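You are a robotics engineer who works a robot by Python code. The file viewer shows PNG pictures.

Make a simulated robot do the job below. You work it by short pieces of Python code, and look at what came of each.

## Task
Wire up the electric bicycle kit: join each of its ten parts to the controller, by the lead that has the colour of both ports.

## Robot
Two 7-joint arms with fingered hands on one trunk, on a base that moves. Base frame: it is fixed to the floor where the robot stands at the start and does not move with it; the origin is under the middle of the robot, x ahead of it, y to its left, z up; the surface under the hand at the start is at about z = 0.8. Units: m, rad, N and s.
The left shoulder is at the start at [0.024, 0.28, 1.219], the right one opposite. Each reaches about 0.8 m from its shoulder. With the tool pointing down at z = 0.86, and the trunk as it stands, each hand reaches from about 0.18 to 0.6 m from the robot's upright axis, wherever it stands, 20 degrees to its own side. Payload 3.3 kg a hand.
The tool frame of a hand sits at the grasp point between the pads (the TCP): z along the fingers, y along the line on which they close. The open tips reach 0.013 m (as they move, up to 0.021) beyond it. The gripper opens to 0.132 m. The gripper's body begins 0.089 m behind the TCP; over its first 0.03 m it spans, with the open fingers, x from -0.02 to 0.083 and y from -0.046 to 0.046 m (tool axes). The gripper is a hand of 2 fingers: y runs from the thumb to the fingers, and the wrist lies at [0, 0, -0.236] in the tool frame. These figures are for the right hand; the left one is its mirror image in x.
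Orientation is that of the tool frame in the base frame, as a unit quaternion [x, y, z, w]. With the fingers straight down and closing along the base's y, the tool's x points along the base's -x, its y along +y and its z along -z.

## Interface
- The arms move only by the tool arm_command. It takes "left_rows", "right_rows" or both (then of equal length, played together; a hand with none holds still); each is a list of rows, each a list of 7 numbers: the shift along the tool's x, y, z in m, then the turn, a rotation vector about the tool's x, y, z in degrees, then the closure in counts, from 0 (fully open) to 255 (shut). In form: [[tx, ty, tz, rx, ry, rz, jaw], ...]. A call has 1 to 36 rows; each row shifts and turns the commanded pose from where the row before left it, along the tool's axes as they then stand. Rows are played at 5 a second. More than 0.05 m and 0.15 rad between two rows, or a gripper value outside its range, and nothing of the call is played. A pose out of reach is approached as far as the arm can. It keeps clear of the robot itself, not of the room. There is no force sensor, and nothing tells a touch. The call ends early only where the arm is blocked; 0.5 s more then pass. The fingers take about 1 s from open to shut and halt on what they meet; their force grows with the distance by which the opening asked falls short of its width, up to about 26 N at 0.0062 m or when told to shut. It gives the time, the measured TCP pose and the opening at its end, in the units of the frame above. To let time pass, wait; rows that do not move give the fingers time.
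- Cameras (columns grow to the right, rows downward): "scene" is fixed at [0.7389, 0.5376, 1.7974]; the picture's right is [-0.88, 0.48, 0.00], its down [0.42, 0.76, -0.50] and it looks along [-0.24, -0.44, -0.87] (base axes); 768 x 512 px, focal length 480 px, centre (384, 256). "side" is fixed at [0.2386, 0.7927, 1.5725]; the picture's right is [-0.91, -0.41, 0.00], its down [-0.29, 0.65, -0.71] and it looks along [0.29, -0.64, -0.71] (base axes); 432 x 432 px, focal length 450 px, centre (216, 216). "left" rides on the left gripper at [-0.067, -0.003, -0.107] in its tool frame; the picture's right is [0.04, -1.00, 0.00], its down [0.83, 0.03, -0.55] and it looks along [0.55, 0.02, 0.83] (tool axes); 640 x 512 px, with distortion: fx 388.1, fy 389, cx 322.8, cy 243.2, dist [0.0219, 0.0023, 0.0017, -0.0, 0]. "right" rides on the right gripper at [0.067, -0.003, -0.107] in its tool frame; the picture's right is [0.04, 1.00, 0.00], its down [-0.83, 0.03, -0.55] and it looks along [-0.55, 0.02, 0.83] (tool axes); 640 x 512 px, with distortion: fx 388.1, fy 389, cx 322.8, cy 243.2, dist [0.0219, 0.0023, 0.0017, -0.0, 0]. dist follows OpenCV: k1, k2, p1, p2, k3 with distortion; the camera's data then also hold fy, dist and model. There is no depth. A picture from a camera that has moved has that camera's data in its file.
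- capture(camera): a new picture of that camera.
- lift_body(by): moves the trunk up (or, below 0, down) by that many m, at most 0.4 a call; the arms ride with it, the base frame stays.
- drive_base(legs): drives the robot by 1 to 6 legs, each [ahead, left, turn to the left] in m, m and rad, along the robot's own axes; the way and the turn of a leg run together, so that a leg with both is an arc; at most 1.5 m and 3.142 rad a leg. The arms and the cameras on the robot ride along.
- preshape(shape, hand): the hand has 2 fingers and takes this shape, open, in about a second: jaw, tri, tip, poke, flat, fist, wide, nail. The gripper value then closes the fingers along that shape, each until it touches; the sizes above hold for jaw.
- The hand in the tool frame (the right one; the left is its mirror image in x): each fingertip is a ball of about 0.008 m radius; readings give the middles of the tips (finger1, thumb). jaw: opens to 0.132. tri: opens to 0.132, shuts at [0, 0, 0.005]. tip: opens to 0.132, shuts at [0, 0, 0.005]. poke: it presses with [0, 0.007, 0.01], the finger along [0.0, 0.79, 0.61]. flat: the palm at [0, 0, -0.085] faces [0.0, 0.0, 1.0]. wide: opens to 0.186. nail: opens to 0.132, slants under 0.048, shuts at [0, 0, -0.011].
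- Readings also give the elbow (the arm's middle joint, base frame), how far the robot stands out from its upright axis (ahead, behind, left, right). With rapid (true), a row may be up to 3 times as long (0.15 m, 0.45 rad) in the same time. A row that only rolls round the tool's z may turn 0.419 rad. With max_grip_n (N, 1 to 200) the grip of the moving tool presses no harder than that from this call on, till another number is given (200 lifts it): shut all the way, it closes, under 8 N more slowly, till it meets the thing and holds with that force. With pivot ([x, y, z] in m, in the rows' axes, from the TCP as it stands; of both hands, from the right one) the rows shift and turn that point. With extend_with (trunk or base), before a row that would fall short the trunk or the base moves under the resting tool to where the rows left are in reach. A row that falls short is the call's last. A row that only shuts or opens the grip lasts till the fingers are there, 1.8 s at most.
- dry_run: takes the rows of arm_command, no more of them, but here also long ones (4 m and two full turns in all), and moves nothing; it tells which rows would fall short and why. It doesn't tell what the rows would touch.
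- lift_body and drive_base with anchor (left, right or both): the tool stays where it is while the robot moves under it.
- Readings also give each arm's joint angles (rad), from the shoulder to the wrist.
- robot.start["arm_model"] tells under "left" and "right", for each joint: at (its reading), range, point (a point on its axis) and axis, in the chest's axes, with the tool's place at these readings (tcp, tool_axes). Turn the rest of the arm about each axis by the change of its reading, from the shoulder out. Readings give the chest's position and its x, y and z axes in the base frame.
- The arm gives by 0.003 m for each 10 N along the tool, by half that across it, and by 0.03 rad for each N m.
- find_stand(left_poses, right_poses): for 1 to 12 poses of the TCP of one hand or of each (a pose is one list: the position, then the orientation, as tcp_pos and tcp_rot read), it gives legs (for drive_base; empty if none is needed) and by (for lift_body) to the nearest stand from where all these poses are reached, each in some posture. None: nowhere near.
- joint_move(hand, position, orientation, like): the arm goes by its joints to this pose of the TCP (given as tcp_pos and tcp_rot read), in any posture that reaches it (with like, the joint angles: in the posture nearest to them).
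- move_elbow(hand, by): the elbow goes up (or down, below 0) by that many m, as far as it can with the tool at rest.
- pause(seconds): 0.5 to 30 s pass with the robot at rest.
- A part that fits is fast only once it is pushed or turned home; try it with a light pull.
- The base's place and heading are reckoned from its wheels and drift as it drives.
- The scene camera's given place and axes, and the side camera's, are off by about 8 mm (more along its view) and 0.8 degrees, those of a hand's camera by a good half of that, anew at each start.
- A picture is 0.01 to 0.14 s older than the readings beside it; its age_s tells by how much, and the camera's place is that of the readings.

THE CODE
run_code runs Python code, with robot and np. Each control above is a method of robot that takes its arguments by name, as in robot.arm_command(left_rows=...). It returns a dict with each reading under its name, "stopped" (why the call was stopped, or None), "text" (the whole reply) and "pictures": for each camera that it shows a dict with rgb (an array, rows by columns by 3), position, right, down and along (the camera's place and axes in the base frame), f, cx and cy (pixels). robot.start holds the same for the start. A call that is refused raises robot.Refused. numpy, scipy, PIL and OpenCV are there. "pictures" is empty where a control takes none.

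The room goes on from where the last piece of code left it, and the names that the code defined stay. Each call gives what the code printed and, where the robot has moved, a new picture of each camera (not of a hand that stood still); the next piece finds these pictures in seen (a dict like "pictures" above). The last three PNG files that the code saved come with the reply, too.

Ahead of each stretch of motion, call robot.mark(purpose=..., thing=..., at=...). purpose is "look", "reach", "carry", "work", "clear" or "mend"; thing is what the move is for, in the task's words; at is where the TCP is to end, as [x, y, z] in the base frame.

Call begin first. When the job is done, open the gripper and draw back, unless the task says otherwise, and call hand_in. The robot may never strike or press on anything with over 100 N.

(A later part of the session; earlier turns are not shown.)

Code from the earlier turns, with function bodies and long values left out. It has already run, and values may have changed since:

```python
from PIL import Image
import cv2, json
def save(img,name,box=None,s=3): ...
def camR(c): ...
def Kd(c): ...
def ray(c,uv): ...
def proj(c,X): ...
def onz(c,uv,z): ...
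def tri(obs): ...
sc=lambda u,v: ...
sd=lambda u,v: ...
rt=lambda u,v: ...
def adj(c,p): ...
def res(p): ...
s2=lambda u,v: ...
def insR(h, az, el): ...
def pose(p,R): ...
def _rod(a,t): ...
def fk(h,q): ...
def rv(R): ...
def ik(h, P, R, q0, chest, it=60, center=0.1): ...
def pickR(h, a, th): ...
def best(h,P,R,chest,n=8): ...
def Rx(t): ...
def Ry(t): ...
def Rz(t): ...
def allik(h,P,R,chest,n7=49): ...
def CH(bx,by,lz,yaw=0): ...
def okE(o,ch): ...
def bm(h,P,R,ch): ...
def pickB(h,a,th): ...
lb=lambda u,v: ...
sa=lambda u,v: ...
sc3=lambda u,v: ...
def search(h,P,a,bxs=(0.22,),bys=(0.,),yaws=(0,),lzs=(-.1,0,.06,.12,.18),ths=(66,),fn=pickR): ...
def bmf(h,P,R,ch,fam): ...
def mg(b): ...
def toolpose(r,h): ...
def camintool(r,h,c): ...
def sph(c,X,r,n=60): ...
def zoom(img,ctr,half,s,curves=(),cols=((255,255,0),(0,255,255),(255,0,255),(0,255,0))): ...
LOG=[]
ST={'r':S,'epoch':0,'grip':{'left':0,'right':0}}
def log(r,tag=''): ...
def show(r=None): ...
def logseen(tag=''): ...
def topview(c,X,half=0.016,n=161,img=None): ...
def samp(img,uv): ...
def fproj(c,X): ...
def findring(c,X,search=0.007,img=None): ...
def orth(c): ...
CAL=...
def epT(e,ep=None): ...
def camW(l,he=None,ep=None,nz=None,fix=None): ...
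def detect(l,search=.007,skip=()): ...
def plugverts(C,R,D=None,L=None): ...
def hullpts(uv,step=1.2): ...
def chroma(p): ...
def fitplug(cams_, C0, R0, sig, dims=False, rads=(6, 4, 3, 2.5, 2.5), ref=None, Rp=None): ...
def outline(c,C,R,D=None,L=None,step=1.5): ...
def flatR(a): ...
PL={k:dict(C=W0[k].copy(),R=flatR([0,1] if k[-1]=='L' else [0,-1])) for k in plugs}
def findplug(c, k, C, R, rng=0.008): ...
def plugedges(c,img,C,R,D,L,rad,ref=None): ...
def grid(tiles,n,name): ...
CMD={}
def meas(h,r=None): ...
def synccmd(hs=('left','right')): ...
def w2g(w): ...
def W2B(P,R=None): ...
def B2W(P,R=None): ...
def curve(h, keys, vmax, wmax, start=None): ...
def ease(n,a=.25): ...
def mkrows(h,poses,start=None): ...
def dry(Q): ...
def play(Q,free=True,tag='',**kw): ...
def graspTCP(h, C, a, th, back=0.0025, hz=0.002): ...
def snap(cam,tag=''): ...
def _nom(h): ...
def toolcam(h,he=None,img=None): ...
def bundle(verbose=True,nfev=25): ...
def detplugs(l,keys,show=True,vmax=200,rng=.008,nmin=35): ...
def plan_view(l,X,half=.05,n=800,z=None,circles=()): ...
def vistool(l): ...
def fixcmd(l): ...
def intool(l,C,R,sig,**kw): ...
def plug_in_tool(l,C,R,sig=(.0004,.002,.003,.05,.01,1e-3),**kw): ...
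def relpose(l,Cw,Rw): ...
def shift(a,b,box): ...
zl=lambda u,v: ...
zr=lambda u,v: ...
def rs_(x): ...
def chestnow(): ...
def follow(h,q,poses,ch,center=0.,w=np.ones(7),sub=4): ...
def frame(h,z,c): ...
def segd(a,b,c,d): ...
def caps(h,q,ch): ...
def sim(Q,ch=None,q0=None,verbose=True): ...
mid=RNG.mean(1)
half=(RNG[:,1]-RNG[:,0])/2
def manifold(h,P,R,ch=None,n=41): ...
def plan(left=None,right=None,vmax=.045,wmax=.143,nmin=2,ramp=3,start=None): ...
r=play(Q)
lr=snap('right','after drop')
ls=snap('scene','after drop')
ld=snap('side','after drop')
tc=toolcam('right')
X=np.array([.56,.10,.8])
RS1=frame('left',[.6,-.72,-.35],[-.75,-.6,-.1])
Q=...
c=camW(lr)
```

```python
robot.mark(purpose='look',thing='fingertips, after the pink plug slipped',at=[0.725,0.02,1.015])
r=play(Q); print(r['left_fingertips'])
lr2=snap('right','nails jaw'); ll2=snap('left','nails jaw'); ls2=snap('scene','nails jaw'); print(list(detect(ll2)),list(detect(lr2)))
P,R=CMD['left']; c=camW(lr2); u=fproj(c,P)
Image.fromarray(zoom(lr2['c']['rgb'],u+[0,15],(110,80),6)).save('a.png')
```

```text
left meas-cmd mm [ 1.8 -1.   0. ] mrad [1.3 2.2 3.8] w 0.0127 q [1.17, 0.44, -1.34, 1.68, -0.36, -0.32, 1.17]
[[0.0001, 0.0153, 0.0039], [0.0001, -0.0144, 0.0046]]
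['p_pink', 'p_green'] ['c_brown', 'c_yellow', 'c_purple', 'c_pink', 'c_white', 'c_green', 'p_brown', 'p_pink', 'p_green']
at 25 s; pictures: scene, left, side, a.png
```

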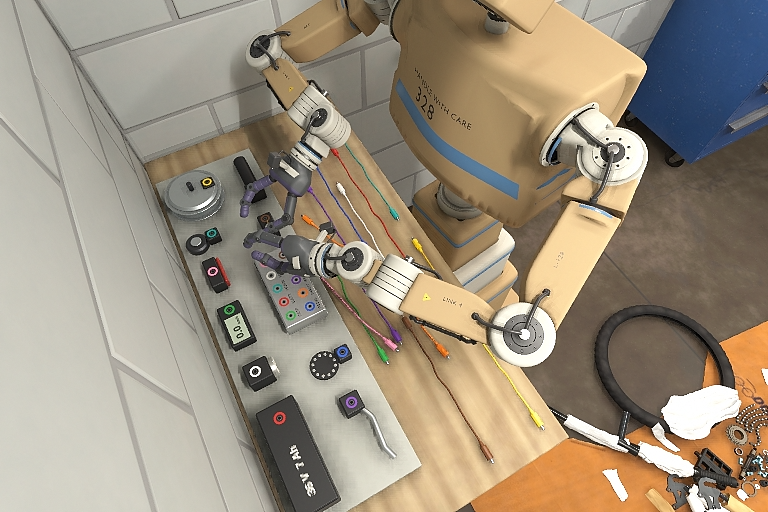

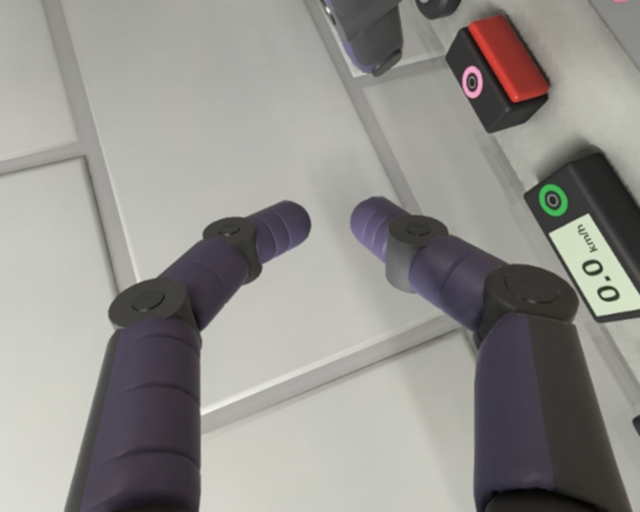

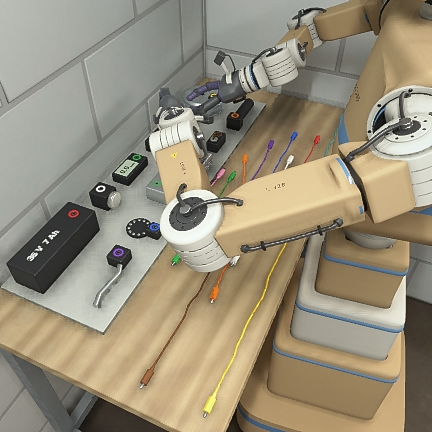

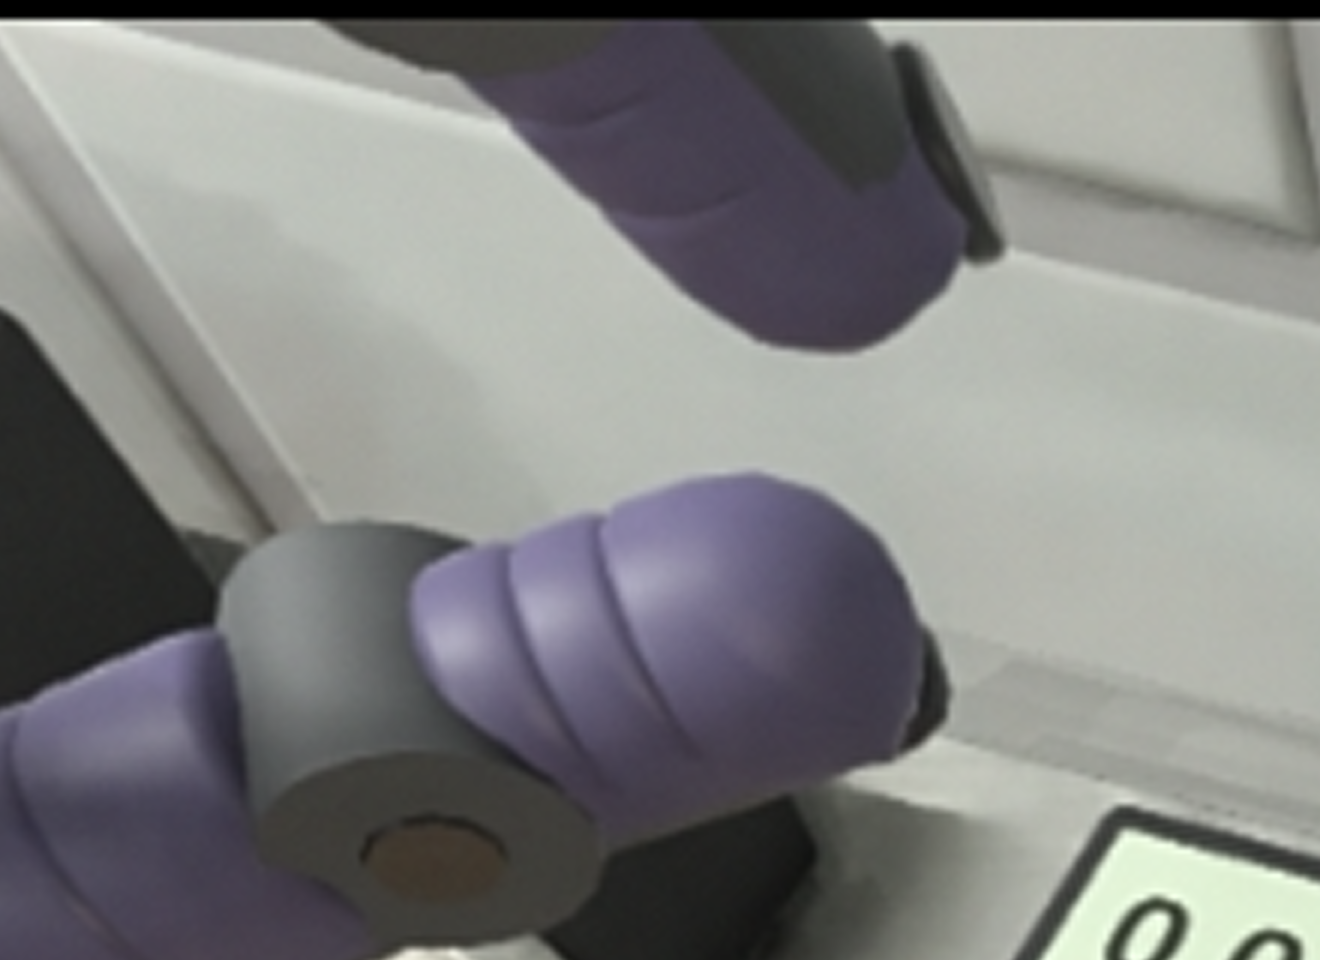

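```python
bundle(False); P,R=vistool(ll2); c=camW(lr2); u0=fproj(c,CMD['left'][0])+[0,15]
ft=np.array([[0,.0148,.0045],[0,-.0148,.0045]])
zz=lambda a,b:u0-[110,80]+np.array([a,b])/6
for nm,uv in dict(up_edge=(992,258),up_root=(905,45),low_edge=(948,695),up_ballbottom=(830,352),low_pad=(755,473)).items():
    o,v=ray(c,zz(*uv)); o=R.T@(o-P); v=R.T@v; print(nm,np.round((o+v*(0-o[0])/v[0])*1e3,1),np.round(v,2))
a=zoom(lr2['c']['rgb'],u0+[20,0],(60,70),6,[sph(c,P+R@x,.008) for x in ft])
Pr,Rr_=vistool(lr2); cl=camW(ll2); xb=Pr+Rr_@np.array([0,-.0337,.0045]); ub=fproj(cl,xb)
b=cv2.resize(zoom(ll2['c']['rgb'],ub,(45,52.5),8,[sph(cl,xb,.008)]),(720,840)); Image.fromarray(np.hstack([a,b])).save('a.png'); print(np.linalg.norm(xb-cl['position']),Rr_.T@(xb-cl['position'])/np.linalg.norm(xb-cl['position']))
```

```text
up_edge [ 0.  11.3 15.4] [ 0.78 -0.59  0.22]
up_root [-0.  22.2 10.3] [ 0.82 -0.54  0.2 ]
low_edge [  0.  -20.4  15.6] [ 0.68 -0.71  0.2 ]
up_ballbottom [0.  4.5 7.7] [ 0.76 -0.63  0.17]
low_pad [ 0.  -4.   4.1] [ 0.74 -0.66  0.14]
0.12909459173214435 [-0.15391898  0.76928964  0.62008257]
at 25 s; pictures: a.png
```

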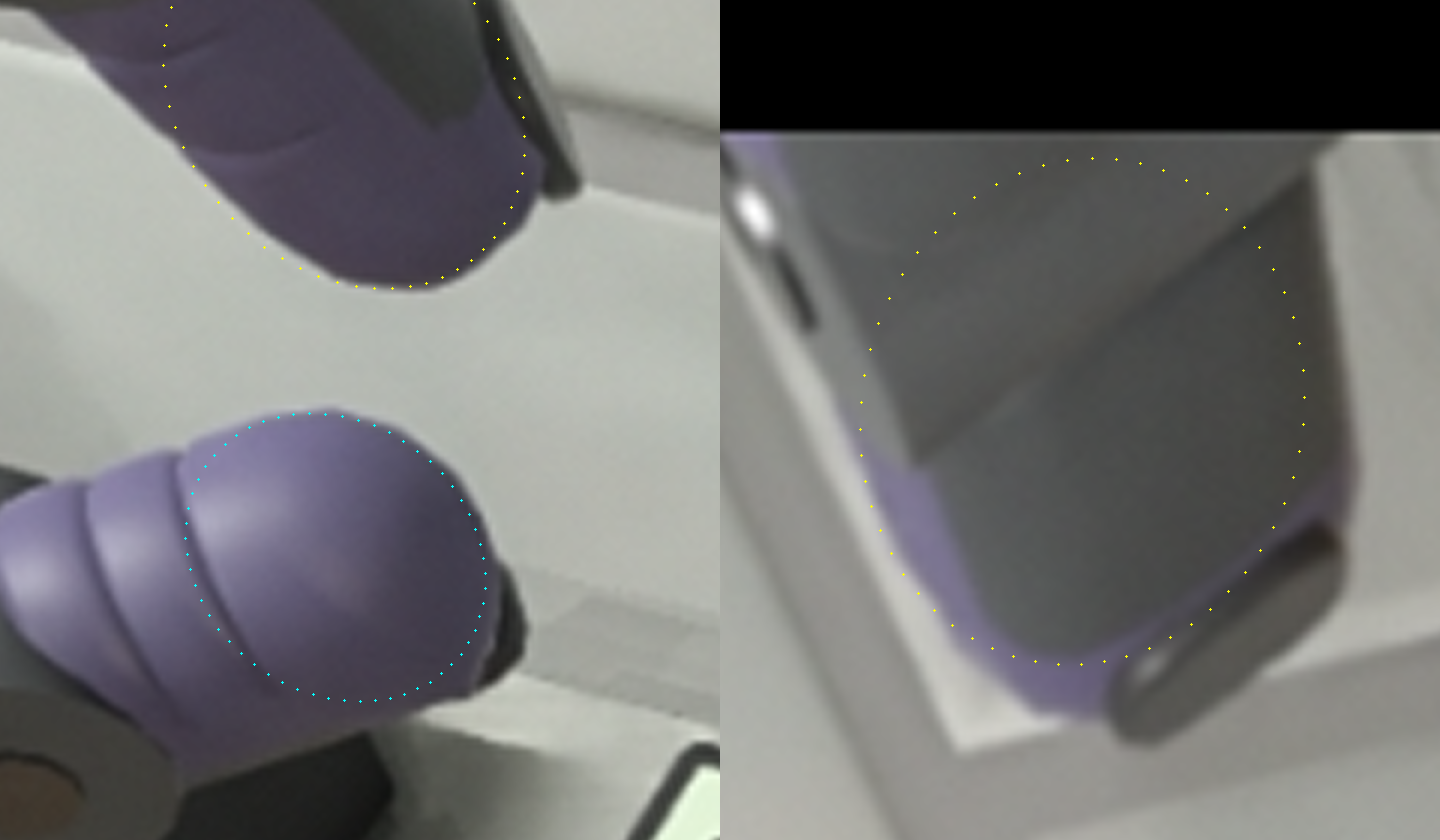

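```python
robot.mark(purpose='mend',thing='pink lead, dropped plug',at=[0.609,-0.053,0.80])
r=robot.preshape(shape='nail',hand='left'); log(r); ST['grip']['left']=0; print(r['left_width'],r['left_fingertips'])
P,R=CMD['left']; r=play({'left':[(P,R,w2g(.022))]}); print(r['left_fingertips'])
lr2=snap('right','nails nail'); ll2=snap('left','nails nail'); detect(ll2); detect(lr2); bundle(False)
P,R=vistool(ll2); c=camW(lr2); ft=np.array(r['left_fingertips']); u0=fproj(c,P+R@[0,0,-.01])
Image.fromarray(zoom(lr2['c']['rgb'],u0+[0,15],(110,80),6,[sph(c,P+R@x,.008) for x in ft]+[fproj(c,P+np.array([[0,y,z] for y in np.arange(-.03,.031,.005) for z in np.arange(-.02,.011,.005)])@R.T)])).save('a.png'); print(fproj(c,P)-u0-[0,15]+[110,80])
```

```text
0.1225 [[0.0002, 0.0725, 0.0061], [0.0, -0.0732, 0.0045]]
left meas-cmd mm [ 1.4 -0.7  0.1] mrad [1.4 0.1 3.9] w 0.0205 q [1.17, 0.44, -1.34, 1.68, -0.36, -0.32, 1.17]
[[-0.0008, 0.0153, -0.0113], [-0.0001, -0.0192, -0.0114]]
[146.33229769  68.29871709]
at 28 s; pictures: scene, left, side, a.png
```

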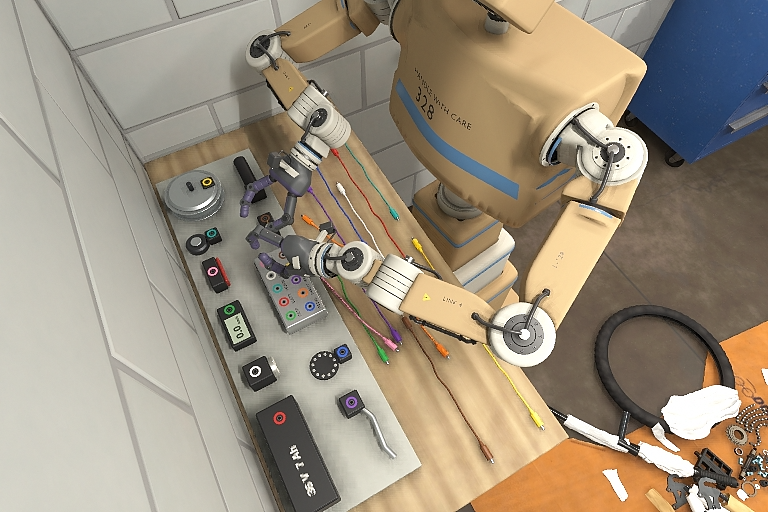

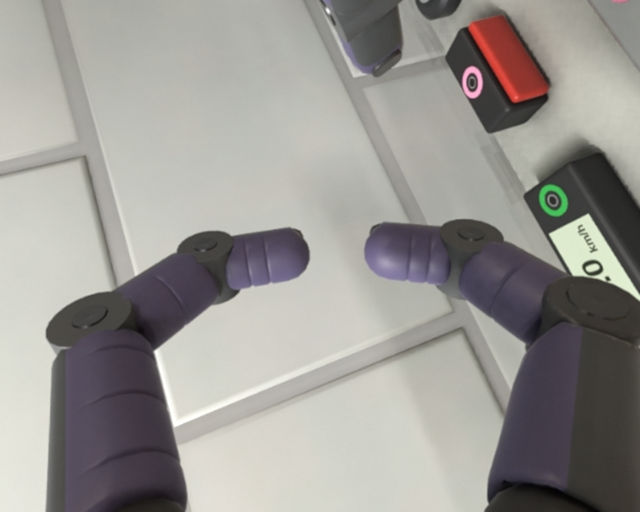

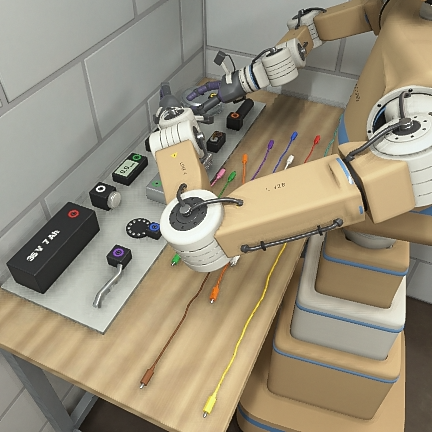

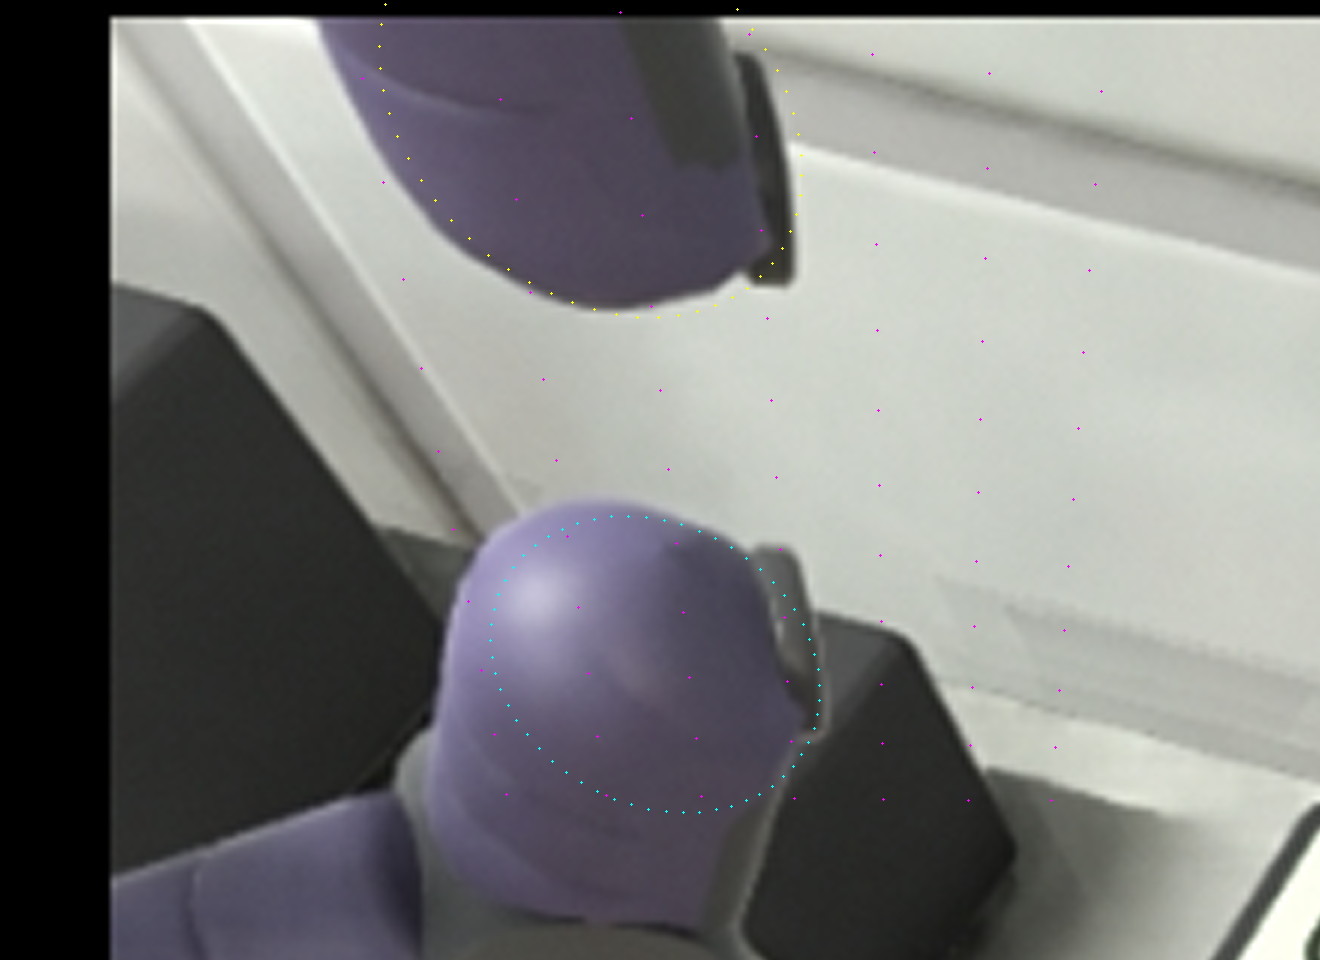

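```python
FLIP=np.diag([-1,-1,1.])
def insB(h,az,el): return insR(h,az,el)@FLIP
def bestB(h,P,R,ch):
    o=okE(allik(h,P,R,ch,61),ch); o=o[(o[:,9]>-.44)]
    if not len(o): return '     --     '
    cost=(((o[:,:7]-mid)/half)**2).sum(1); b=o[np.argmin(cost+5*np.maximum(0,.25-o[:,7]))]; return '%.2f/%4.1f/%.2f'%(b[7],b[6],b[9])
for lz in(0,-.08):
  ch=chestnow(); ch=(ch[0]+[0,0,lz],ch[1]); print('lz',lz)
  for k,h in [('c_pink','left'),('c_green','left'),('c_teal','left'),('c_white','right'),('c_red','right'),('c_brown','left'),('c_yellow','left'),('c_orange','left'),('c_purple','right'),('c_blue','right'),('p_pink','right'),('p_green','right'),('p_teal','right'),('p_yellow','right'),('p_orange','right'),('p_brown','right'),('p_white','left'),('p_red','left'),('p_blue','left'),('p_purple','left')]:
    s=1 if h=='right' else -1
    print('%9s %5s'%(k,h),' '.join(bestB(h,CAL['W'][k]+[0,0,.018],insB(h,s*az,57),ch) for az in(-15,0,20,40)))
  for k,h in [(c_+'_R','left') for c_ in('pink','green','orange','white','purple','brown','yellow')]+[(c_+'_L','right') for c_ in('teal','blue','red','white','purple')]:
    C=PL[k]['C'] if k!='pink_R' else np.array([.594,-.105,.806]); print(k,h,bestB(h,C,pickB(h,PL[k]['R'][:2,2],32),ch),end=' | ')
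  print()
```

```text
lz 0
   c_pink  left      --           --      0.10/-0.3/0.20 0.19/-0.1/0.23
  c_green  left 0.29/-0.4/0.25 0.32/-0.7/0.26 0.42/ 0.4/0.34 0.52/ 0.0/0.36
   c_teal  left 0.10/-0.2/0.20 0.19/-0.4/0.22 0.26/-0.4/0.25 0.45/ 0.0/0.30
  c_white right 0.28/-0.2/-0.21 0.37/-0.5/-0.23 0.37/-1.0/-0.23 0.48/ 0.4/-0.32
    c_red right 0.13/-0.1/-0.14 0.23/-0.3/-0.17 0.28/-0.7/-0.20 0.43/ 0.3/-0.25
  c_brown  left      --      0.05/-0.4/0.18 0.13/-0.5/0.21 0.29/ 0.1/0.25
 c_yellow  left 0.06/-0.2/0.19 0.15/-0.5/0.21 0.26/ 0.2/0.25 0.41/ 0.2/0.29
 c_orange  left 0.27/-0.3/0.24 0.32/-0.6/0.26 0.36/ 0.7/0.32 0.49/ 0.2/0.36
 c_purple right 0.20/-0.1/-0.19 0.29/-0.4/-0.22 0.38/-0.8/-0.23 0.40/ 0.6/-0.29
   c_blue right 0.04/ 0.0/-0.12 0.15/-0.3/-0.15 0.24/-0.6/-0.18 0.38/ 0.5/-0.22
   p_pink right 0.41/-0.4/-0.23 0.45/-0.6/-0.25 0.47/ 0.1/-0.30 0.57/-0.1/-0.32
  p_green right      --      0.23/-0.3/-0.17 0.32/-0.7/-0.20 0.39/-0.8/-0.22
   p_teal right 0.48/-0.6/-0.30 0.54/-0.9/-0.29 0.48/ 0.2/-0.41 0.52/-0.2/-0.42
 p_yellow right 0.40/-1.1/-0.32 0.39/-1.7/-0.27 0.25/-2.5/-0.23 0.28/ 1.0/-0.28
 p_orange right 0.27/-0.9/-0.40 0.29/-1.5/-0.31 0.24/-2.6/-0.28 0.02/ 0.6/-0.27
  p_brown right 0.20/-0.5/-0.35 0.34/-0.9/-0.33 0.43/ 0.9/-0.42 0.04/ 0.5/-0.41
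  p_white  left 0.20/-0.6/0.24 0.20/-0.9/0.24 0.38/ 0.5/0.33 0.50/ 0.1/0.35
    p_red  left 0.46/-0.7/0.32 0.51/-0.3/0.36 0.57/-0.1/0.39 0.28/ 0.1/0.37
   p_blue  left 0.37/-0.7/0.34 0.46/-1.2/0.30 0.48/ 0.4/0.46 0.49/-0.1/0.47
 p_purple  left 0.47/-1.0/0.33 0.37/ 0.5/0.48 0.59/ 0.1/0.50 0.60/-0.3/0.50
pink_R left 0.31/ 2.1/0.26 | green_R left 0.54/ 2.1/0.32 | orange_R left 0.35/ 2.0/0.26 | white_R left 0.31/ 2.0/0.25 | purple_R left 0.01/ 2.2/0.17 | brown_R left 0.65/ 1.9/0.51 | yellow_R left 0.48/ 2.1/0.48 | teal_L right 0.35/ 1.8/-0.42 | blue_L right 0.60/ 2.2/-0.43 | red_L right 0.63/ 2.1/-0.35 | white_L right 0.46/ 2.0/-0.25 | purple_L right 0.33/ 2.0/-0.20 | 
lz -0.08
   c_pink  left      --           --      0.08/ 0.5/0.20 0.21/ 0.3/0.23
  c_green  left 0.22/-0.6/0.24 0.25/-1.1/0.24 0.29/ 0.7/0.34 0.37/ 0.2/0.37
   c_teal  left 0.06/-0.5/0.19 0.11/-0.8/0.21 0.26/ 0.7/0.27 0.42/ 0.3/0.31
  c_white right 0.07/-0.4/-0.20 0.15/-0.7/-0.21 0.40/ 1.3/-0.25 0.26/ 0.6/-0.31
    c_red right 0.10/-0.3/-0.14 0.18/-0.6/-0.16 0.20/-1.1/-0.17 0.28/ 0.6/-0.24
  c_brown  left      --           --      0.13/ 0.9/0.21 0.28/ 0.5/0.25
 c_yellow  left 0.02/-0.4/0.18 0.09/-0.8/0.19 0.25/ 1.0/0.25 0.37/ 0.5/0.29
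 c_orange  left 0.12/-0.5/0.23 0.20/-0.8/0.23 0.27/ 1.0/0.32 0.45/ 0.5/0.36
 c_purple right 0.02/ 2.1/-0.11 0.07/-0.6/-0.20 0.29/ 1.5/-0.21 0.33/ 0.9/-0.28
   c_blue right 0.01/-0.2/-0.11 0.11/-0.5/-0.14 0.17/-1.0/-0.16 0.37/ 0.9/-0.21
   p_pink right 0.35/-0.6/-0.22 0.37/-0.9/-0.23 0.32/ 0.5/-0.31 0.44/ 0.1/-0.33
  p_green right 0.12/-0.3/-0.14 0.22/-0.4/-0.17 0.25/-0.8/-0.19 0.42/ 0.0/-0.23
   p_teal right 0.25/-0.8/-0.28 0.30/ 1.1/-0.37 0.33/ 0.5/-0.41 0.37/ 0.0/-0.43
 p_yellow right 0.33/ 1.4/-0.44 0.07/ 1.2/-0.41 0.27/ 1.3/-0.22 0.23/ 1.0/-0.27
 p_orange right 0.04/ 2.1/-0.34      --           --      0.01/ 0.6/-0.28
  p_brown right 0.12/ 2.3/-0.23 0.32/ 1.9/-0.32 0.27/ 1.2/-0.42 0.04/ 0.7/-0.40
  p_white  left 0.15/-0.9/0.23 0.26/ 1.1/0.28 0.27/ 0.6/0.33 0.41/ 0.2/0.35
    p_red  left 0.39/-0.9/0.30 0.29/ 0.3/0.38 0.41/ 0.0/0.39 0.42/ 0.0/0.38
   p_blue  left 0.23/ 1.8/0.35 0.37/ 1.4/0.40 0.31/ 0.7/0.46 0.48/ 0.2/0.48
 p_purple  left 0.42/ 1.4/0.43 0.40/ 0.9/0.48 0.39/ 0.3/0.51 0.34/-0.2/0.51
pink_R left 0.43/ 2.3/0.29 | green_R left 0.61/ 2.3/0.35 | orange_R left 0.43/ 2.4/0.29 | white_R left 0.36/ 2.4/0.27 | purple_R left 0.13/ 2.4/0.21 | brown_R left 0.57/ 2.1/0.53 | yellow_R left 0.19/ 2.4/0.50 | teal_L right      --      | blue_L right 0.35/ 2.4/-0.43 | red_L right 0.36/ 2.5/-0.35 | white_L right 0.50/ 2.5/-0.26 | purple_L right 0.39/ 2.3/-0.22 |
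at 28 s; pictures: none, as the robot has not moved
```

```python
TIPZ=.0045
def graspB(h,C,a,th=32,back=.003,hz=.0022):
    a=np.array([a[0],a[1],0.]);a/=np.linalg.norm(a); R=pickB(h,a,th); return np.array(C)-a*back+[0,0,hz]-R[:,2]*TIPZ,R
fixcmd(ll2)
PL['pink_R'].update(C=np.array([.609,-.055,CAL['zp']]),R=flatR([-.03,-1]),moved=True); PL['pink_L'].update(C=np.array([.553,.238,CAL['zp']]),R=flatR([-.3,1]),moved=True)
Pg,Rg=graspB('left',PL['pink_R']['C'],[-.03,-1],34)
KL=[(np.array([.68,.045,.94]),frame('left',[.3,-.85,-.45],[-.6,-.55,.55]),w2g(.03)),(Pg+[0,.012,.035],Rg,w2g(.014))]
KR=[(np.array([.76,-.10,1.02]),frame('right',[.7,.2,-.65],[-.25,.95,0]),w2g(.05)),(np.array([.78,-.12,1.0]),insB('right',22,55),w2g(.05))]
ST['grip']['left']=0; Q=plan(KL,KR); _=sim(Q)
print(np.round([q[0] for q in Q['left'][::3]],3))
```

```text
left vis-cmd mm [ 0.3  0.2 -1.5] mrad [3.3 2.  0.3]
left rows 26 err 0.0000 margin 0.50 (row 25 q2) end [1.03, 0.1, -1.28, 0.99, -0.91, 0.28, 2.08] elbow y 0.32..0.42 zmin 1.07
right rows 26 err 0.0000 margin 0.16 (row 0 q7) end [0.68, -0.22, 0.1, 1.76, -0.32, -1.83, -1.55] elbow y -0.38..-0.19 zmin 0.96
arm gap min 0.045 at row 0, end 0.146
[[ 0.725  0.022  1.012]
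 [ 0.717  0.034  0.998]
 [ 0.706  0.042  0.98 ]
 [ 0.693  0.045  0.96 ]
 [ 0.679  0.045  0.939]
 [ 0.664  0.038  0.917]
 [ 0.646  0.019  0.893]
 [ 0.627 -0.007  0.869]
 [ 0.611 -0.033  0.849]]
at 28 s; pictures: none, as the robot has not moved
```

```python
tc=toolcam('left')
def bp(tc,uv,x):
    o,v=ray(tc,uv); return np.round((o+v*(x-o[0])/v[0])*1e3,1)
print('w13',[bp(tc,uv,x).tolist() for uv,x in(((229,228),-.0095),((204,236),-.0095),((417,227),-.0095),((447,228),-.0095),((148,301),-.0115),((109,308),-.0115),((535,285),-.012),((579,292),-.012))])
print('shut',[bp(tc,uv,x).tolist() for uv,x in(((258,227),-.0095),((385,231),-.0095),((177,296),-.0115),((503,282),-.012))])
c=camW(lr); zc=CAL['W']['c_pink'][2]
print('ctrl top',[np.round(onz(c,uv,zc),4).tolist() for uv in((346,300),(306,438),(101,226),(130,385))])
c1=camW([q for q in LOG if q['tag']=='drive' and q['cam']=='right'][0]); zb=lambda u,v:(190+u/3.5,v/3.5)
print('ctrl top',[np.round(onz(c1,zb(*uv),zc),4).tolist() for uv in((497,412),(1177,533),(1045,810),(441,712))],'foot',[np.round(onz(c1,zb(*uv),.804),4).tolist() for uv in((505,374),(1140,487))])
print('key block',[np.round(onz(c1,zb(*uv),CAL['W']['p_brown'][2]),4).tolist() for uv in((70,362),(303,400),(292,512),(72,470))])
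print('key top',tri([(c1,zb(225,477)),(c,(430,437))]))
ch_=camW([q for q in LOG if q['tag']=='hover pink_R'][0])
print('plate edge top',tri([(c1,zb(600,278)),(c,(330,500))])[0],[np.round(onz(c1,zb(*uv),.804),4).tolist() for uv in((20,181),(1200,404))])
for uv in((527,0),(545,0),(478,150),(492,150)):
    o,v=ray(ch_,uv); print(uv,np.round(onz(ch_,uv,.8002),4),np.round(o+v*(.6175-o[0])/v[0],4))
Image.fromarray(plan_view(lr,[.62,-.06,0],.09,900)).save('a.png')
```

```text
w13 [[-9.5, 29.8, -11.1], [-9.5, 36.2, -15.0], [-9.5, -24.8, -14.1], [-9.5, -33.0, -15.2], [-11.5, 40.8, -44.1], [-11.5, 48.7, -45.9], [-12.0, -44.2, -43.3], [-12.0, -52.1, -45.8]]
shut [[-9.5, 21.2, -11.1], [-9.5, -15.5, -15.7], [-11.5, 34.8, -42.7], [-12.0, -37.9, -42.0]]
ctrl top [[0.7321, -0.0665, 0.8521], [0.646, -0.0673, 0.8521], [0.7307, 0.117, 0.8521], [0.6413, 0.0411, 0.8521]]
ctrl top [[0.6433, -0.0666, 0.8521], [0.6422, 0.119, 0.8521], [0.7311, 0.1206, 0.8521], [0.7319, -0.0662, 0.8521]] foot [[0.6458, -0.0635, 0.804], [0.6442, 0.1297, 0.804]]
key block [[0.6532, -0.1774, 0.8444], [0.6517, -0.1169, 0.8444], [0.6824, -0.1165, 0.8444], [0.6817, -0.1764, 0.8444]]
key top (array([ 0.66673454, -0.13153697,  0.86852265]), [array([ 1. , -0.4]), array([ 1.7, -0.3])])
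plate edge top [ 0.61258845 -0.06914848  0.89261737] [[0.6203, -0.2011, 0.804], [0.6184, 0.1355, 0.804]]
(527, 0) [0.6187 0.2046 0.8002] [0.6175 0.2057 0.8027]
(545, 0) [0.6241 0.2043 0.8002] [0.6175 0.2098 0.8128]
(478, 150) [0.6205 0.147  0.8002] [0.6175 0.1524 0.8062]
(492, 150) [0.6264 0.1467 0.8002] [0.6175 0.1613 0.8167]
at 28 s; pictures: a.png
```

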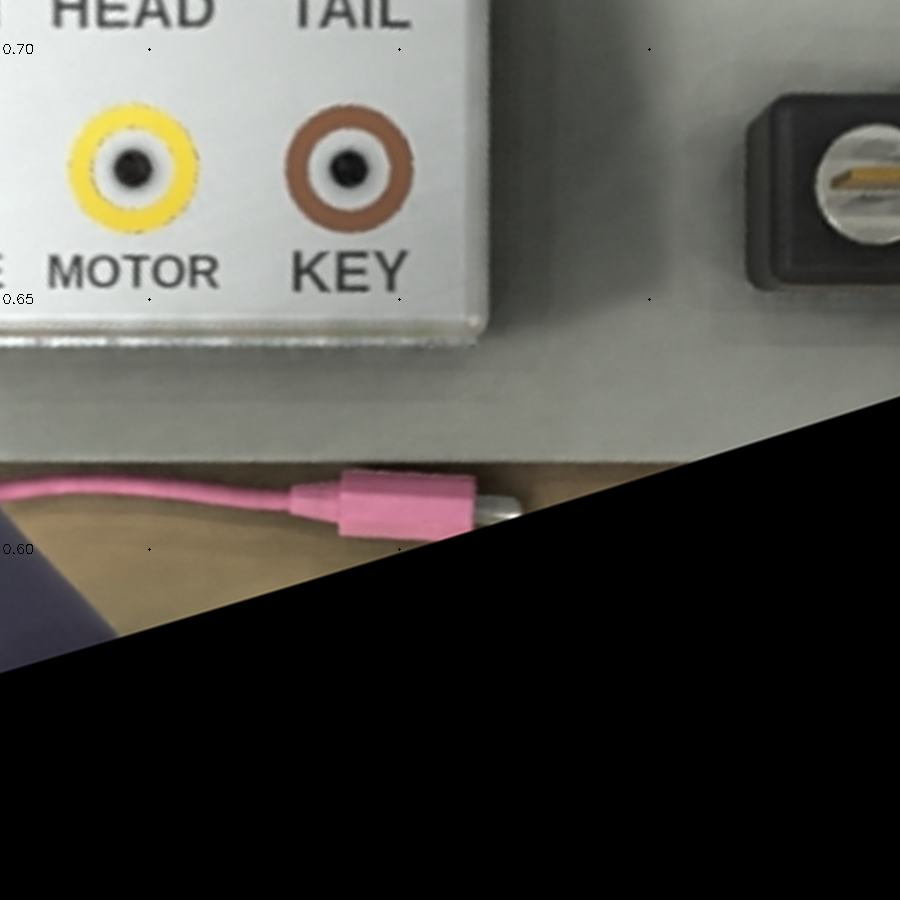

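```python
ZT=CAL['zp']-.0062; ZPL=ZT+.010
Wp=CAL['W']
def box(k,x0,x1,y0,y1,dz=0): w=Wp[k]; return (w[0]+x0,w[0]+x1,w[1]+y0,w[1]+y1,w[2]+dz)
BOX=dict(plate=(.6185,.875,-.425,.48,ZPL),ctrl=(.6425,.7325,-.0675,.1215,Wp['c_pink'][2]),keyblk=(.651,.683,-.178,-.116,Wp['p_brown'][2]),key=(.664,.672,-.139,-.123,.869),
 throttle=box('p_orange',-.018,.018,-.135,.018),motor=(.722,.852,-.395,-.265,Wp['p_yellow'][2]-.006),motorport=box('p_yellow',-.014,.014,-.014,.014),axle=(.781,.795,-.337,-.323,.89),
 horn=box('p_teal',-.014,.058,-.022,.022),tail=box('p_pink',-.022,.014,-.033,.033),disp=box('p_green',-.026,.026,-.017,.08),head=box('p_white',-.04,.023,-.024,.024),batt=box('p_red',-.04,.04,-.022,.18),pedal=box('p_blue',-.014,.014,-.014,.014),brake=box('p_purple',-.018,.018,-.018,.018),wall=(.885,1.2,-1,1,3))
def handpts(h,w):
    t=.0075+w/2; d=t-.0148; s=1 if h=='right' else -1; pts=[]; nm=[]
    def add(p,r,n): pts.append([*p,r]); nm.append(n)
    for sg,dj,mj,bj,n in((1,(.0298,-.0115),(.0408,-.044),(.027,-.085),'f'),(-1,(.0248,-.0141),(.0442,-.0433),(.028,-.085),'t')):
        tip=np.array([0,sg*t,TIPZ]); dj=np.array([0,sg*(dj[0]+.8*d),dj[1]]); mj=np.array([0,sg*(mj[0]+.5*d),mj[1]]); bj=np.array([0,sg*bj[0],bj[1]])
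        add(tip,.008,n+'ball')
        for a in np.linspace(0,2*np.pi,8,endpoint=False): add(tip+[.0045*np.sin(a),sg*(.0037-.0035*np.cos(a)),.0072+.0028*np.cos(a)],.0005,n+'nail')
        for u in(.33,.66): add(tip+(dj-tip)*u,.0078,n+'dist')
        for x in(-.0035,.0035): add(dj+[x,0,0],.0085,n+'knuck'); add(mj+[x,0,0],.0102,n+'mid')
        for u in(.33,.66): add(dj+(mj-dj)*u,.009,n+'link')
        for u in(.25,.5,.75,1): add(mj+(bj-mj)*u,.011,n+'prox')
    for y in(-.026,0,.026):
        for z in(-.108,-.13): add([0,y,z],.022,'palm')
    for z in(-.155,-.185): add([0,0,z],.036,'wrist')
    add([0,0,-.236],.048,'wrist')
    for y in(-.01,.005): add([s*.068,y,-.105],.017,'cam')
    add([s*.045,0,-.125],.014,'cam')
    return np.array(pts),nm
PLUGGED={}
def plugcaps(skip=()):
    o={}
    for k,v in PL.items():
        if k in skip or v.get('gone'): continue
        a=v['R'][:,2]; o[k]=(v['C']-a*.0075,v['C']+a*.0075,.0066); o[k+'.rel']=(v['C']-a*.012,v['C']-a*.021,.0035); o[k+'.pin']=(v['C'],v['C']+a*.02,.0025)
    for k in PLUGGED:
        if k in skip: continue
        w=CAL['W'][k]; o[k]=(w+[0,0,.005],w+[0,0,.02],.0068); o[k+'.rel']=(w+[0,0,.025],w+[0,0,.033],.0036); o[k+'.cord']=(w+[0,0,.033],w+[0,0,.055],.002)
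    return o
def clear(h,P,R,w,skip=(),n=4,extra={}):
    hp,nm=handpts(h,w); X=P+hp[:,:3]@R.T; res=[]
    def add(k,d): d=d-hp[:,3]; i=int(np.argmin(d)); res.append((round(d[i]*1e3,1),k,nm[i]))
    if 'table' not in skip: add('table',X[:,2]-ZT)
    for k,(x0,x1,y0,y1,z) in BOX.items():
        if k in skip: continue
        q=np.c_[np.maximum(x0-X[:,0],X[:,0]-x1),np.maximum(y0-X[:,1],X[:,1]-y1),X[:,2]-z]; add(k,np.linalg.norm(np.maximum(q,0),axis=1)+np.minimum(q.max(1),0))
    for k,(a,b,r_) in {**plugcaps(skip),**extra}.items():
        a,b=np.array(a),np.array(b); t=np.clip((X-a)@(b-a)/((b-a)@(b-a)),0,1); add(k,np.linalg.norm(X-a-t[:,None]*(b-a),axis=1)-r_)
    return [(float(a),b,c) for a,b,c in sorted(res)[:n]]
def g2w(g): return .132*(1-g/255)
def pathclear(Q,skip=(),wh={}):
    for h,q in Q.items():
        o=[(clear(h,*B2W(P,R),max(g2w(g),wh.get(h,0)),skip,1)[0],i) for i,(P,R,g) in enumerate(q)]; print(h,'least clearance',min(o),'end',o[-1][0])
PL['pink_R'].update(C=np.array([.6088,-.0522,CAL['zp']]),R=flatR([-.05,-1]))
def rolled(R,a,deg): return _rod(np.array(a,float)/np.linalg.norm(a),np.radians(deg))@R
for th in(50,60,70):
  for ro in(0,10,16):
    R=rolled(pickB('left',[-.05,-1],th),[0,-1,0],ro); P=PL['pink_R']['C']+[0,0,.0128]-R[:,2]*TIPZ; print(th,ro,np.round(R[:,2],2),clear('left',P,R,.001,['pink_R'],3))
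oc={'orangecord':((.548,-.06,ZT+.002),(.569,-.112,ZT+.004),.002)}
for th in(35,42,48):
    P,R=graspB('left',[.588,-.10,CAL['zp']],[0,-1],th,hz=.003); print(th,clear('left',P,R,.015,['pink_R'],5,oc))
```

```text
50 0 [-0.03 -0.64 -0.77] [(-9.4, 'ctrl', 'flink'), (0.1, 'plate', 'fnail'), (9.4, 'table', 'fnail')]
50 10 [ 0.1  -0.64 -0.76] [(-3.8, 'ctrl', 'flink'), (1.1, 'plate', 'fnail'), (7.9, 'table', 'tnail')]
50 16 [ 0.18 -0.64 -0.75] [(0.7, 'ctrl', 'flink'), (2.3, 'plate', 'fnail'), (7.2, 'table', 'tnail')]
60 0 [-0.02 -0.5  -0.87] [(-9.2, 'ctrl', 'flink'), (0.0, 'plate', 'fnail'), (9.0, 'table', 'fnail')]
60 10 [ 0.13 -0.5  -0.86] [(-1.3, 'ctrl', 'flink'), (0.7, 'plate', 'fnail'), (7.5, 'table', 'tnail')]
60 16 [ 0.21 -0.5  -0.84] [(1.8, 'plate', 'fnail'), (2.9, 'ctrl', 'flink'), (6.8, 'table', 'tnail')]
70 0 [-0.02 -0.34 -0.94] [(-6.7, 'ctrl', 'flink'), (-0.0, 'plate', 'fnail'), (8.8, 'table', 'fnail')]
70 10 [ 0.15 -0.34 -0.93] [(0.4, 'ctrl', 'flink'), (0.5, 'plate', 'fnail'), (7.3, 'table', 'tnail')]
70 16 [ 0.24 -0.34 -0.91] [(1.7, 'plate', 'fnail'), (3.7, 'ctrl', 'flink'), (6.6, 'table', 'tnail')]
35 [(-3.0, 'plate', 'fknuck'), (0.2, 'orangecord', 'tnail'), (0.8, 'table', 'fnail'), (3.4, 'ctrl', 'fmid'), (6.0, 'orange_R.rel', 'tnail')]
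42 [(-1.2, 'plate', 'fknuck'), (0.2, 'table', 'fnail'), (0.5, 'orangecord', 'tnail'), (3.4, 'ctrl', 'fmid'), (6.4, 'orange_R.rel', 'tnail')]
48 [(-0.3, 'table', 'fnail'), (0.3, 'orangecord', 'tnail'), (0.3, 'plate', 'fknuck'), (3.4, 'ctrl', 'fmid'), (6.9, 'orange_R.rel', 'tnail')]
at 28 s; pictures: none, as the robot has not moved
```

```python
a_=np.array([-.05,-1,0]); Rd=rolled(pickB('left',a_[:2],62),a_,14); Pd=PL['pink_R']['C']+[-.0022,.001,.0115]-Rd[:,2]*TIPZ
print(clear('left',Pd,Rd,.002,['pink_R']))
KL=[(np.array([.665,.02,.945]),frame('left',[.4,-.65,-.65],[-.55,-.72,.35]),w2g(.03)),(Pd+[0,.006,.028],Rd,w2g(.012))]
ST['grip']['left']=0; Q=plan(KL,KR); _=sim(Q); pathclear(Q)
```

```text
[(0.3, 'plate', 'fnail'), (3.3, 'ctrl', 'flink'), (5.5, 'table', 'tnail'), (6.4, 'green_R', 'tdist')]
left rows 26 err 0.0000 margin 0.37 (row 25 q5) end [1.13, -0.01, -1.32, 1.31, -1.09, -0.41, 2.35] elbow y 0.28..0.41 zmin 1.10
right rows 26 err 0.0000 margin 0.16 (row 0 q7) end [0.68, -0.22, 0.1, 1.76, -0.32, -1.83, -1.55] elbow y -0.38..-0.19 zmin 0.96
arm gap min 0.043 at row 0, end 0.092
left least clearance ((8.1, 'ctrl', 'fknuck'), 25) end (8.1, 'ctrl', 'fknuck')
right least clearance ((81.3, 'wall', 'tnail'), 25) end (81.3, 'wall', 'tnail')
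at 28 s; pictures: none, as the robot has not moved
```

```python
def go(Q,free=True,**kw):
    if len(next(iter(Q.values())))<=36:
        d=dry(Q)
        if 'every row is in reach' not in d['text']: print('NOT PLAYED',d['text']); return None
    return play(Q,free,**kw)
robot.mark(purpose='mend',thing='pink lead, dropped plug',at=[float(x) for x in Pd])
r=robot.preshape(shape='jaw',hand='left'); log(r)
r=go(Q)
if r:
    print(r['left_fingertips'],r['right_elbow']); l=snap('left','hover pink_R b'); lr=snap('right','wait'); print(list(detect(l)),list(detect(lr)))
    tiles=detplugs(l,['green_R','orange_R','pink_R'],True,480,.006); grid(tiles,3,'a.png')
```

```text
left meas-cmd mm [ 1.  -1.1  0.8] mrad [-2.1 -3.2  0.1] w 0.0131 q [1.15, -0.0, -1.35, 1.35, -1.08, -0.41, 2.39]
right meas-cmd mm [ 0.  -0.6 -1.9] mrad [9.2 2.  1. ] w 0.0512 q [0.67, -0.23, 0.1, 1.79, -0.31, -1.85, -1.56]
[[0.0004, 0.0139, 0.0053], [-0.0002, -0.0152, 0.0053]] [0.4561, -0.1877, 1.01]
['c_brown', 'c_pink', 'c_white'] ['p_pink', 'p_green']
left hover pink_R b green_R [ 1.4 -2.4 -0. ] yaw -0.3 88 0.16
left hover pink_R b pink_R [ 0.8  2.5 -0. ] yaw 0.9 87 0.19
at 35 s; pictures: scene, right, left, side, a.png
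```

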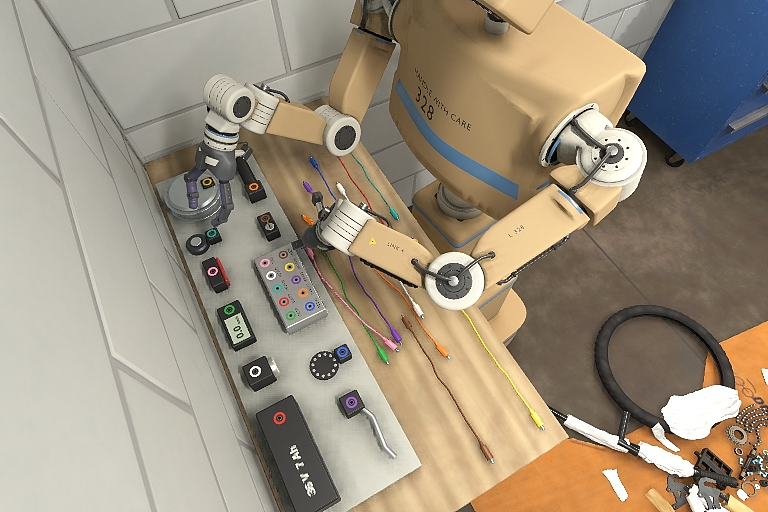

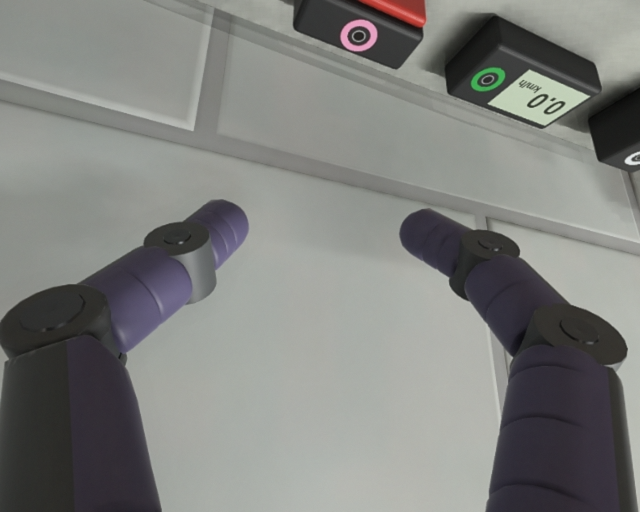

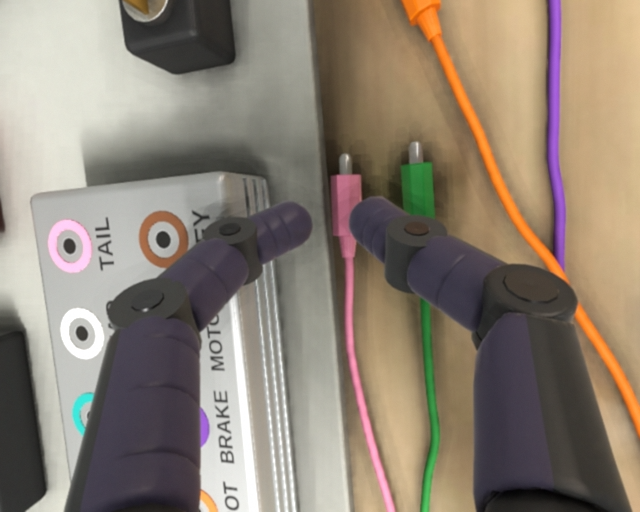

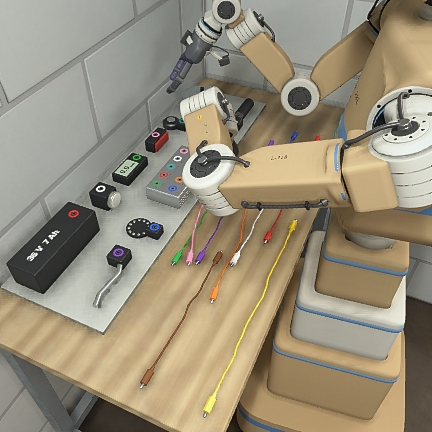

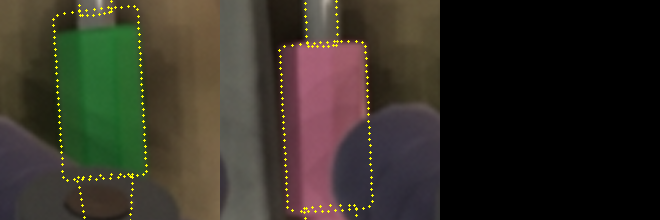

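```python
l['plugs']={}; bundle(); fixcmd(l); fixcmd(lr); ZT=CAL['zp']-.0062
def locate(l,k,rng=.004,sig=(1e-4,.003,.004,.15,1e-3,1e-3),pr=True):
    c=camW(l); C=PL[k]['C'].copy(); C[2]=CAL['zp']; C=findplug(c,k,C,PL[k]['R'],rng) if rng else C
    f=fitplug([c],C,PL[k]['R'],list(sig),rads=(8,6,4,3,2.5,2.5))
    if pr: print(k,np.round(f['C'],4),'moved',np.round((f['C']-PL[k]['C'])*1e3,1),'axis',np.round(f['R'][:,2],3),f['n'],round(f['med'],2))
    return f
f=locate(l,'pink_R'); PL['pink_R'].update(C=f['C'],R=f['R']); g=locate(l,'green_R',0); c=camW(l)
Image.fromarray(np.hstack([plan_view(l,[.59,-.075,0],.06,700),cv2.resize(zoom(c['rgb'],(380,190),70,5,[outline(c,f['C'],f['R']),outline(c,g['C'],g['R'])]),(700,700))])).save('a.png')
```

```text
rms 1.07 it 5 zp 0.8064 +-0.0005 c_pink [ 0.7144 -0.0447  0.8521]
 he {'left': [-2.6, -0.9, -2.6, -11.0, -2.6, 1.5], 'right': [0.6, -2.2, 2.2, -9.0, -7.0, -6.0]} ep {1: [0.0, 0.0, 0.0], 0: [-2.6, -0.9, 0.7]}
 nz rms [0.49 0.61 0.64 0.71 0.48 0.63] last [-0.7  0.3 -0.5 -0.1  0.9  0.6]
left vis-cmd mm [0.7 0.8 0.4] mrad [-1.5 -5.  -1.1]
right vis-cmd mm [ 0.1 -1.2  0.2] mrad [ 5.2 -0.1  1.2]
pink_R [ 0.6096 -0.0511  0.8064] moved [0.8 1.1 0. ] axis [-0.023 -1.    -0.   ] 85 0.16
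green_R [ 0.5793 -0.0525  0.8064] moved [ 1.2 -1.4 -0. ] axis [-0.002 -1.    -0.   ] 96 0.08
at 35 s; pictures: a.png
```

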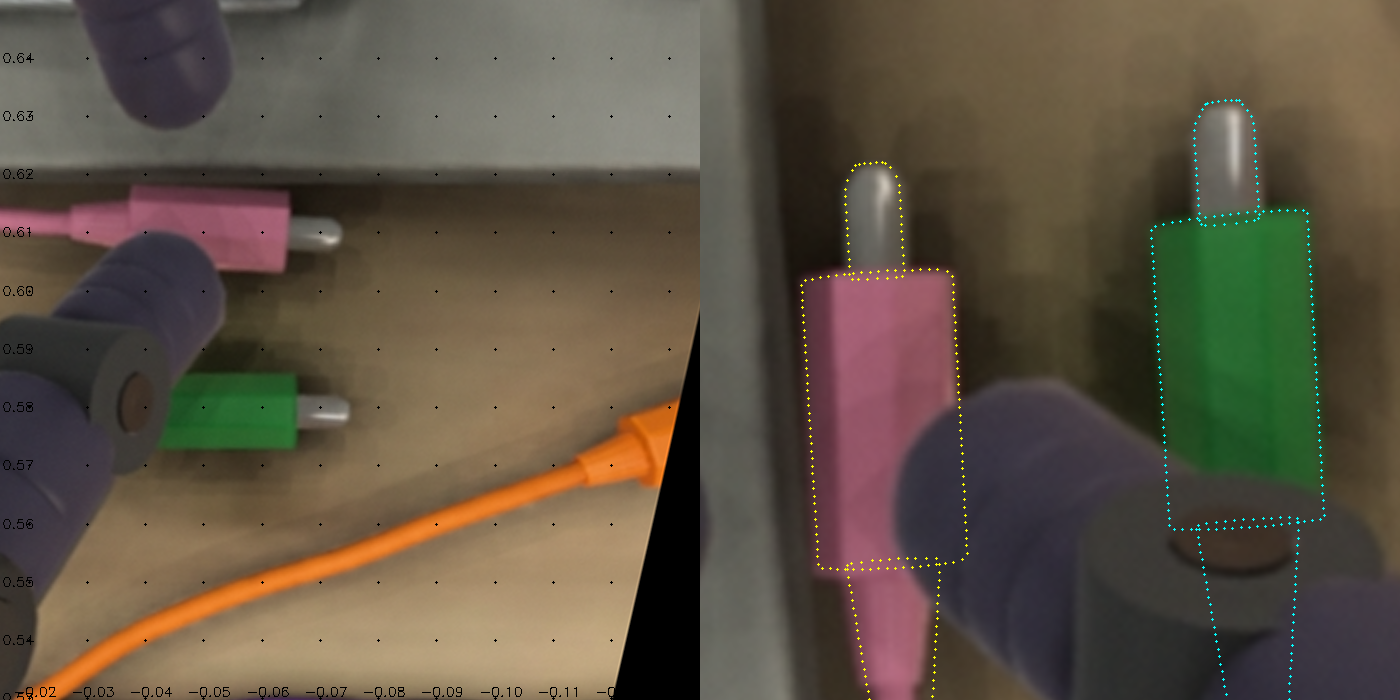

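```python
a_=PL['pink_R']['R'][:,2]; Rd=rolled(pickB('left',a_[:2],62),a_,14); Pd=PL['pink_R']['C']+[-.002,.001,.0115-.0018]-Rd[:,2]*TIPZ; g2=w2g(.002)
Q=plan(left=[(Pd+[0,0,.008],Rd,g2),(Pd,Rd,g2)],vmax=.008,ramp=1)
Q['left']+=[(Pd+[dx,dy,0],Rd,g2) for dx,dy in((-.0015,-.003),(-.004,-.009),(-.0075,-.017),(-.012,-.026),(-.018,-.034),(-.022,-.039),(-.024,-.041))]
robot.mark(purpose='mend',thing='pink lead, dropped plug',at=[float(x) for x in Q['left'][-1][0]])
r=play(Q,free=False); print(r['left_fingertips'])
l=snap('left','dragged'); print(list(detect(l)))
Image.fromarray(plan_view(l,[.59,-.085,0],.06,700)).save('a.png')
```

```text
left meas-cmd mm [1.7 1.  2.9] mrad [-2.  -5.4  5.7] w 0.0 q [1.08, -0.13, -1.42, 1.27, -0.98, -0.5, 2.4]
[[-0.0005, 0.006, 0.0053], [0.0008, -0.005, 0.0044]]
['c_brown']
at 38 s; pictures: scene, left, side, a.png
```

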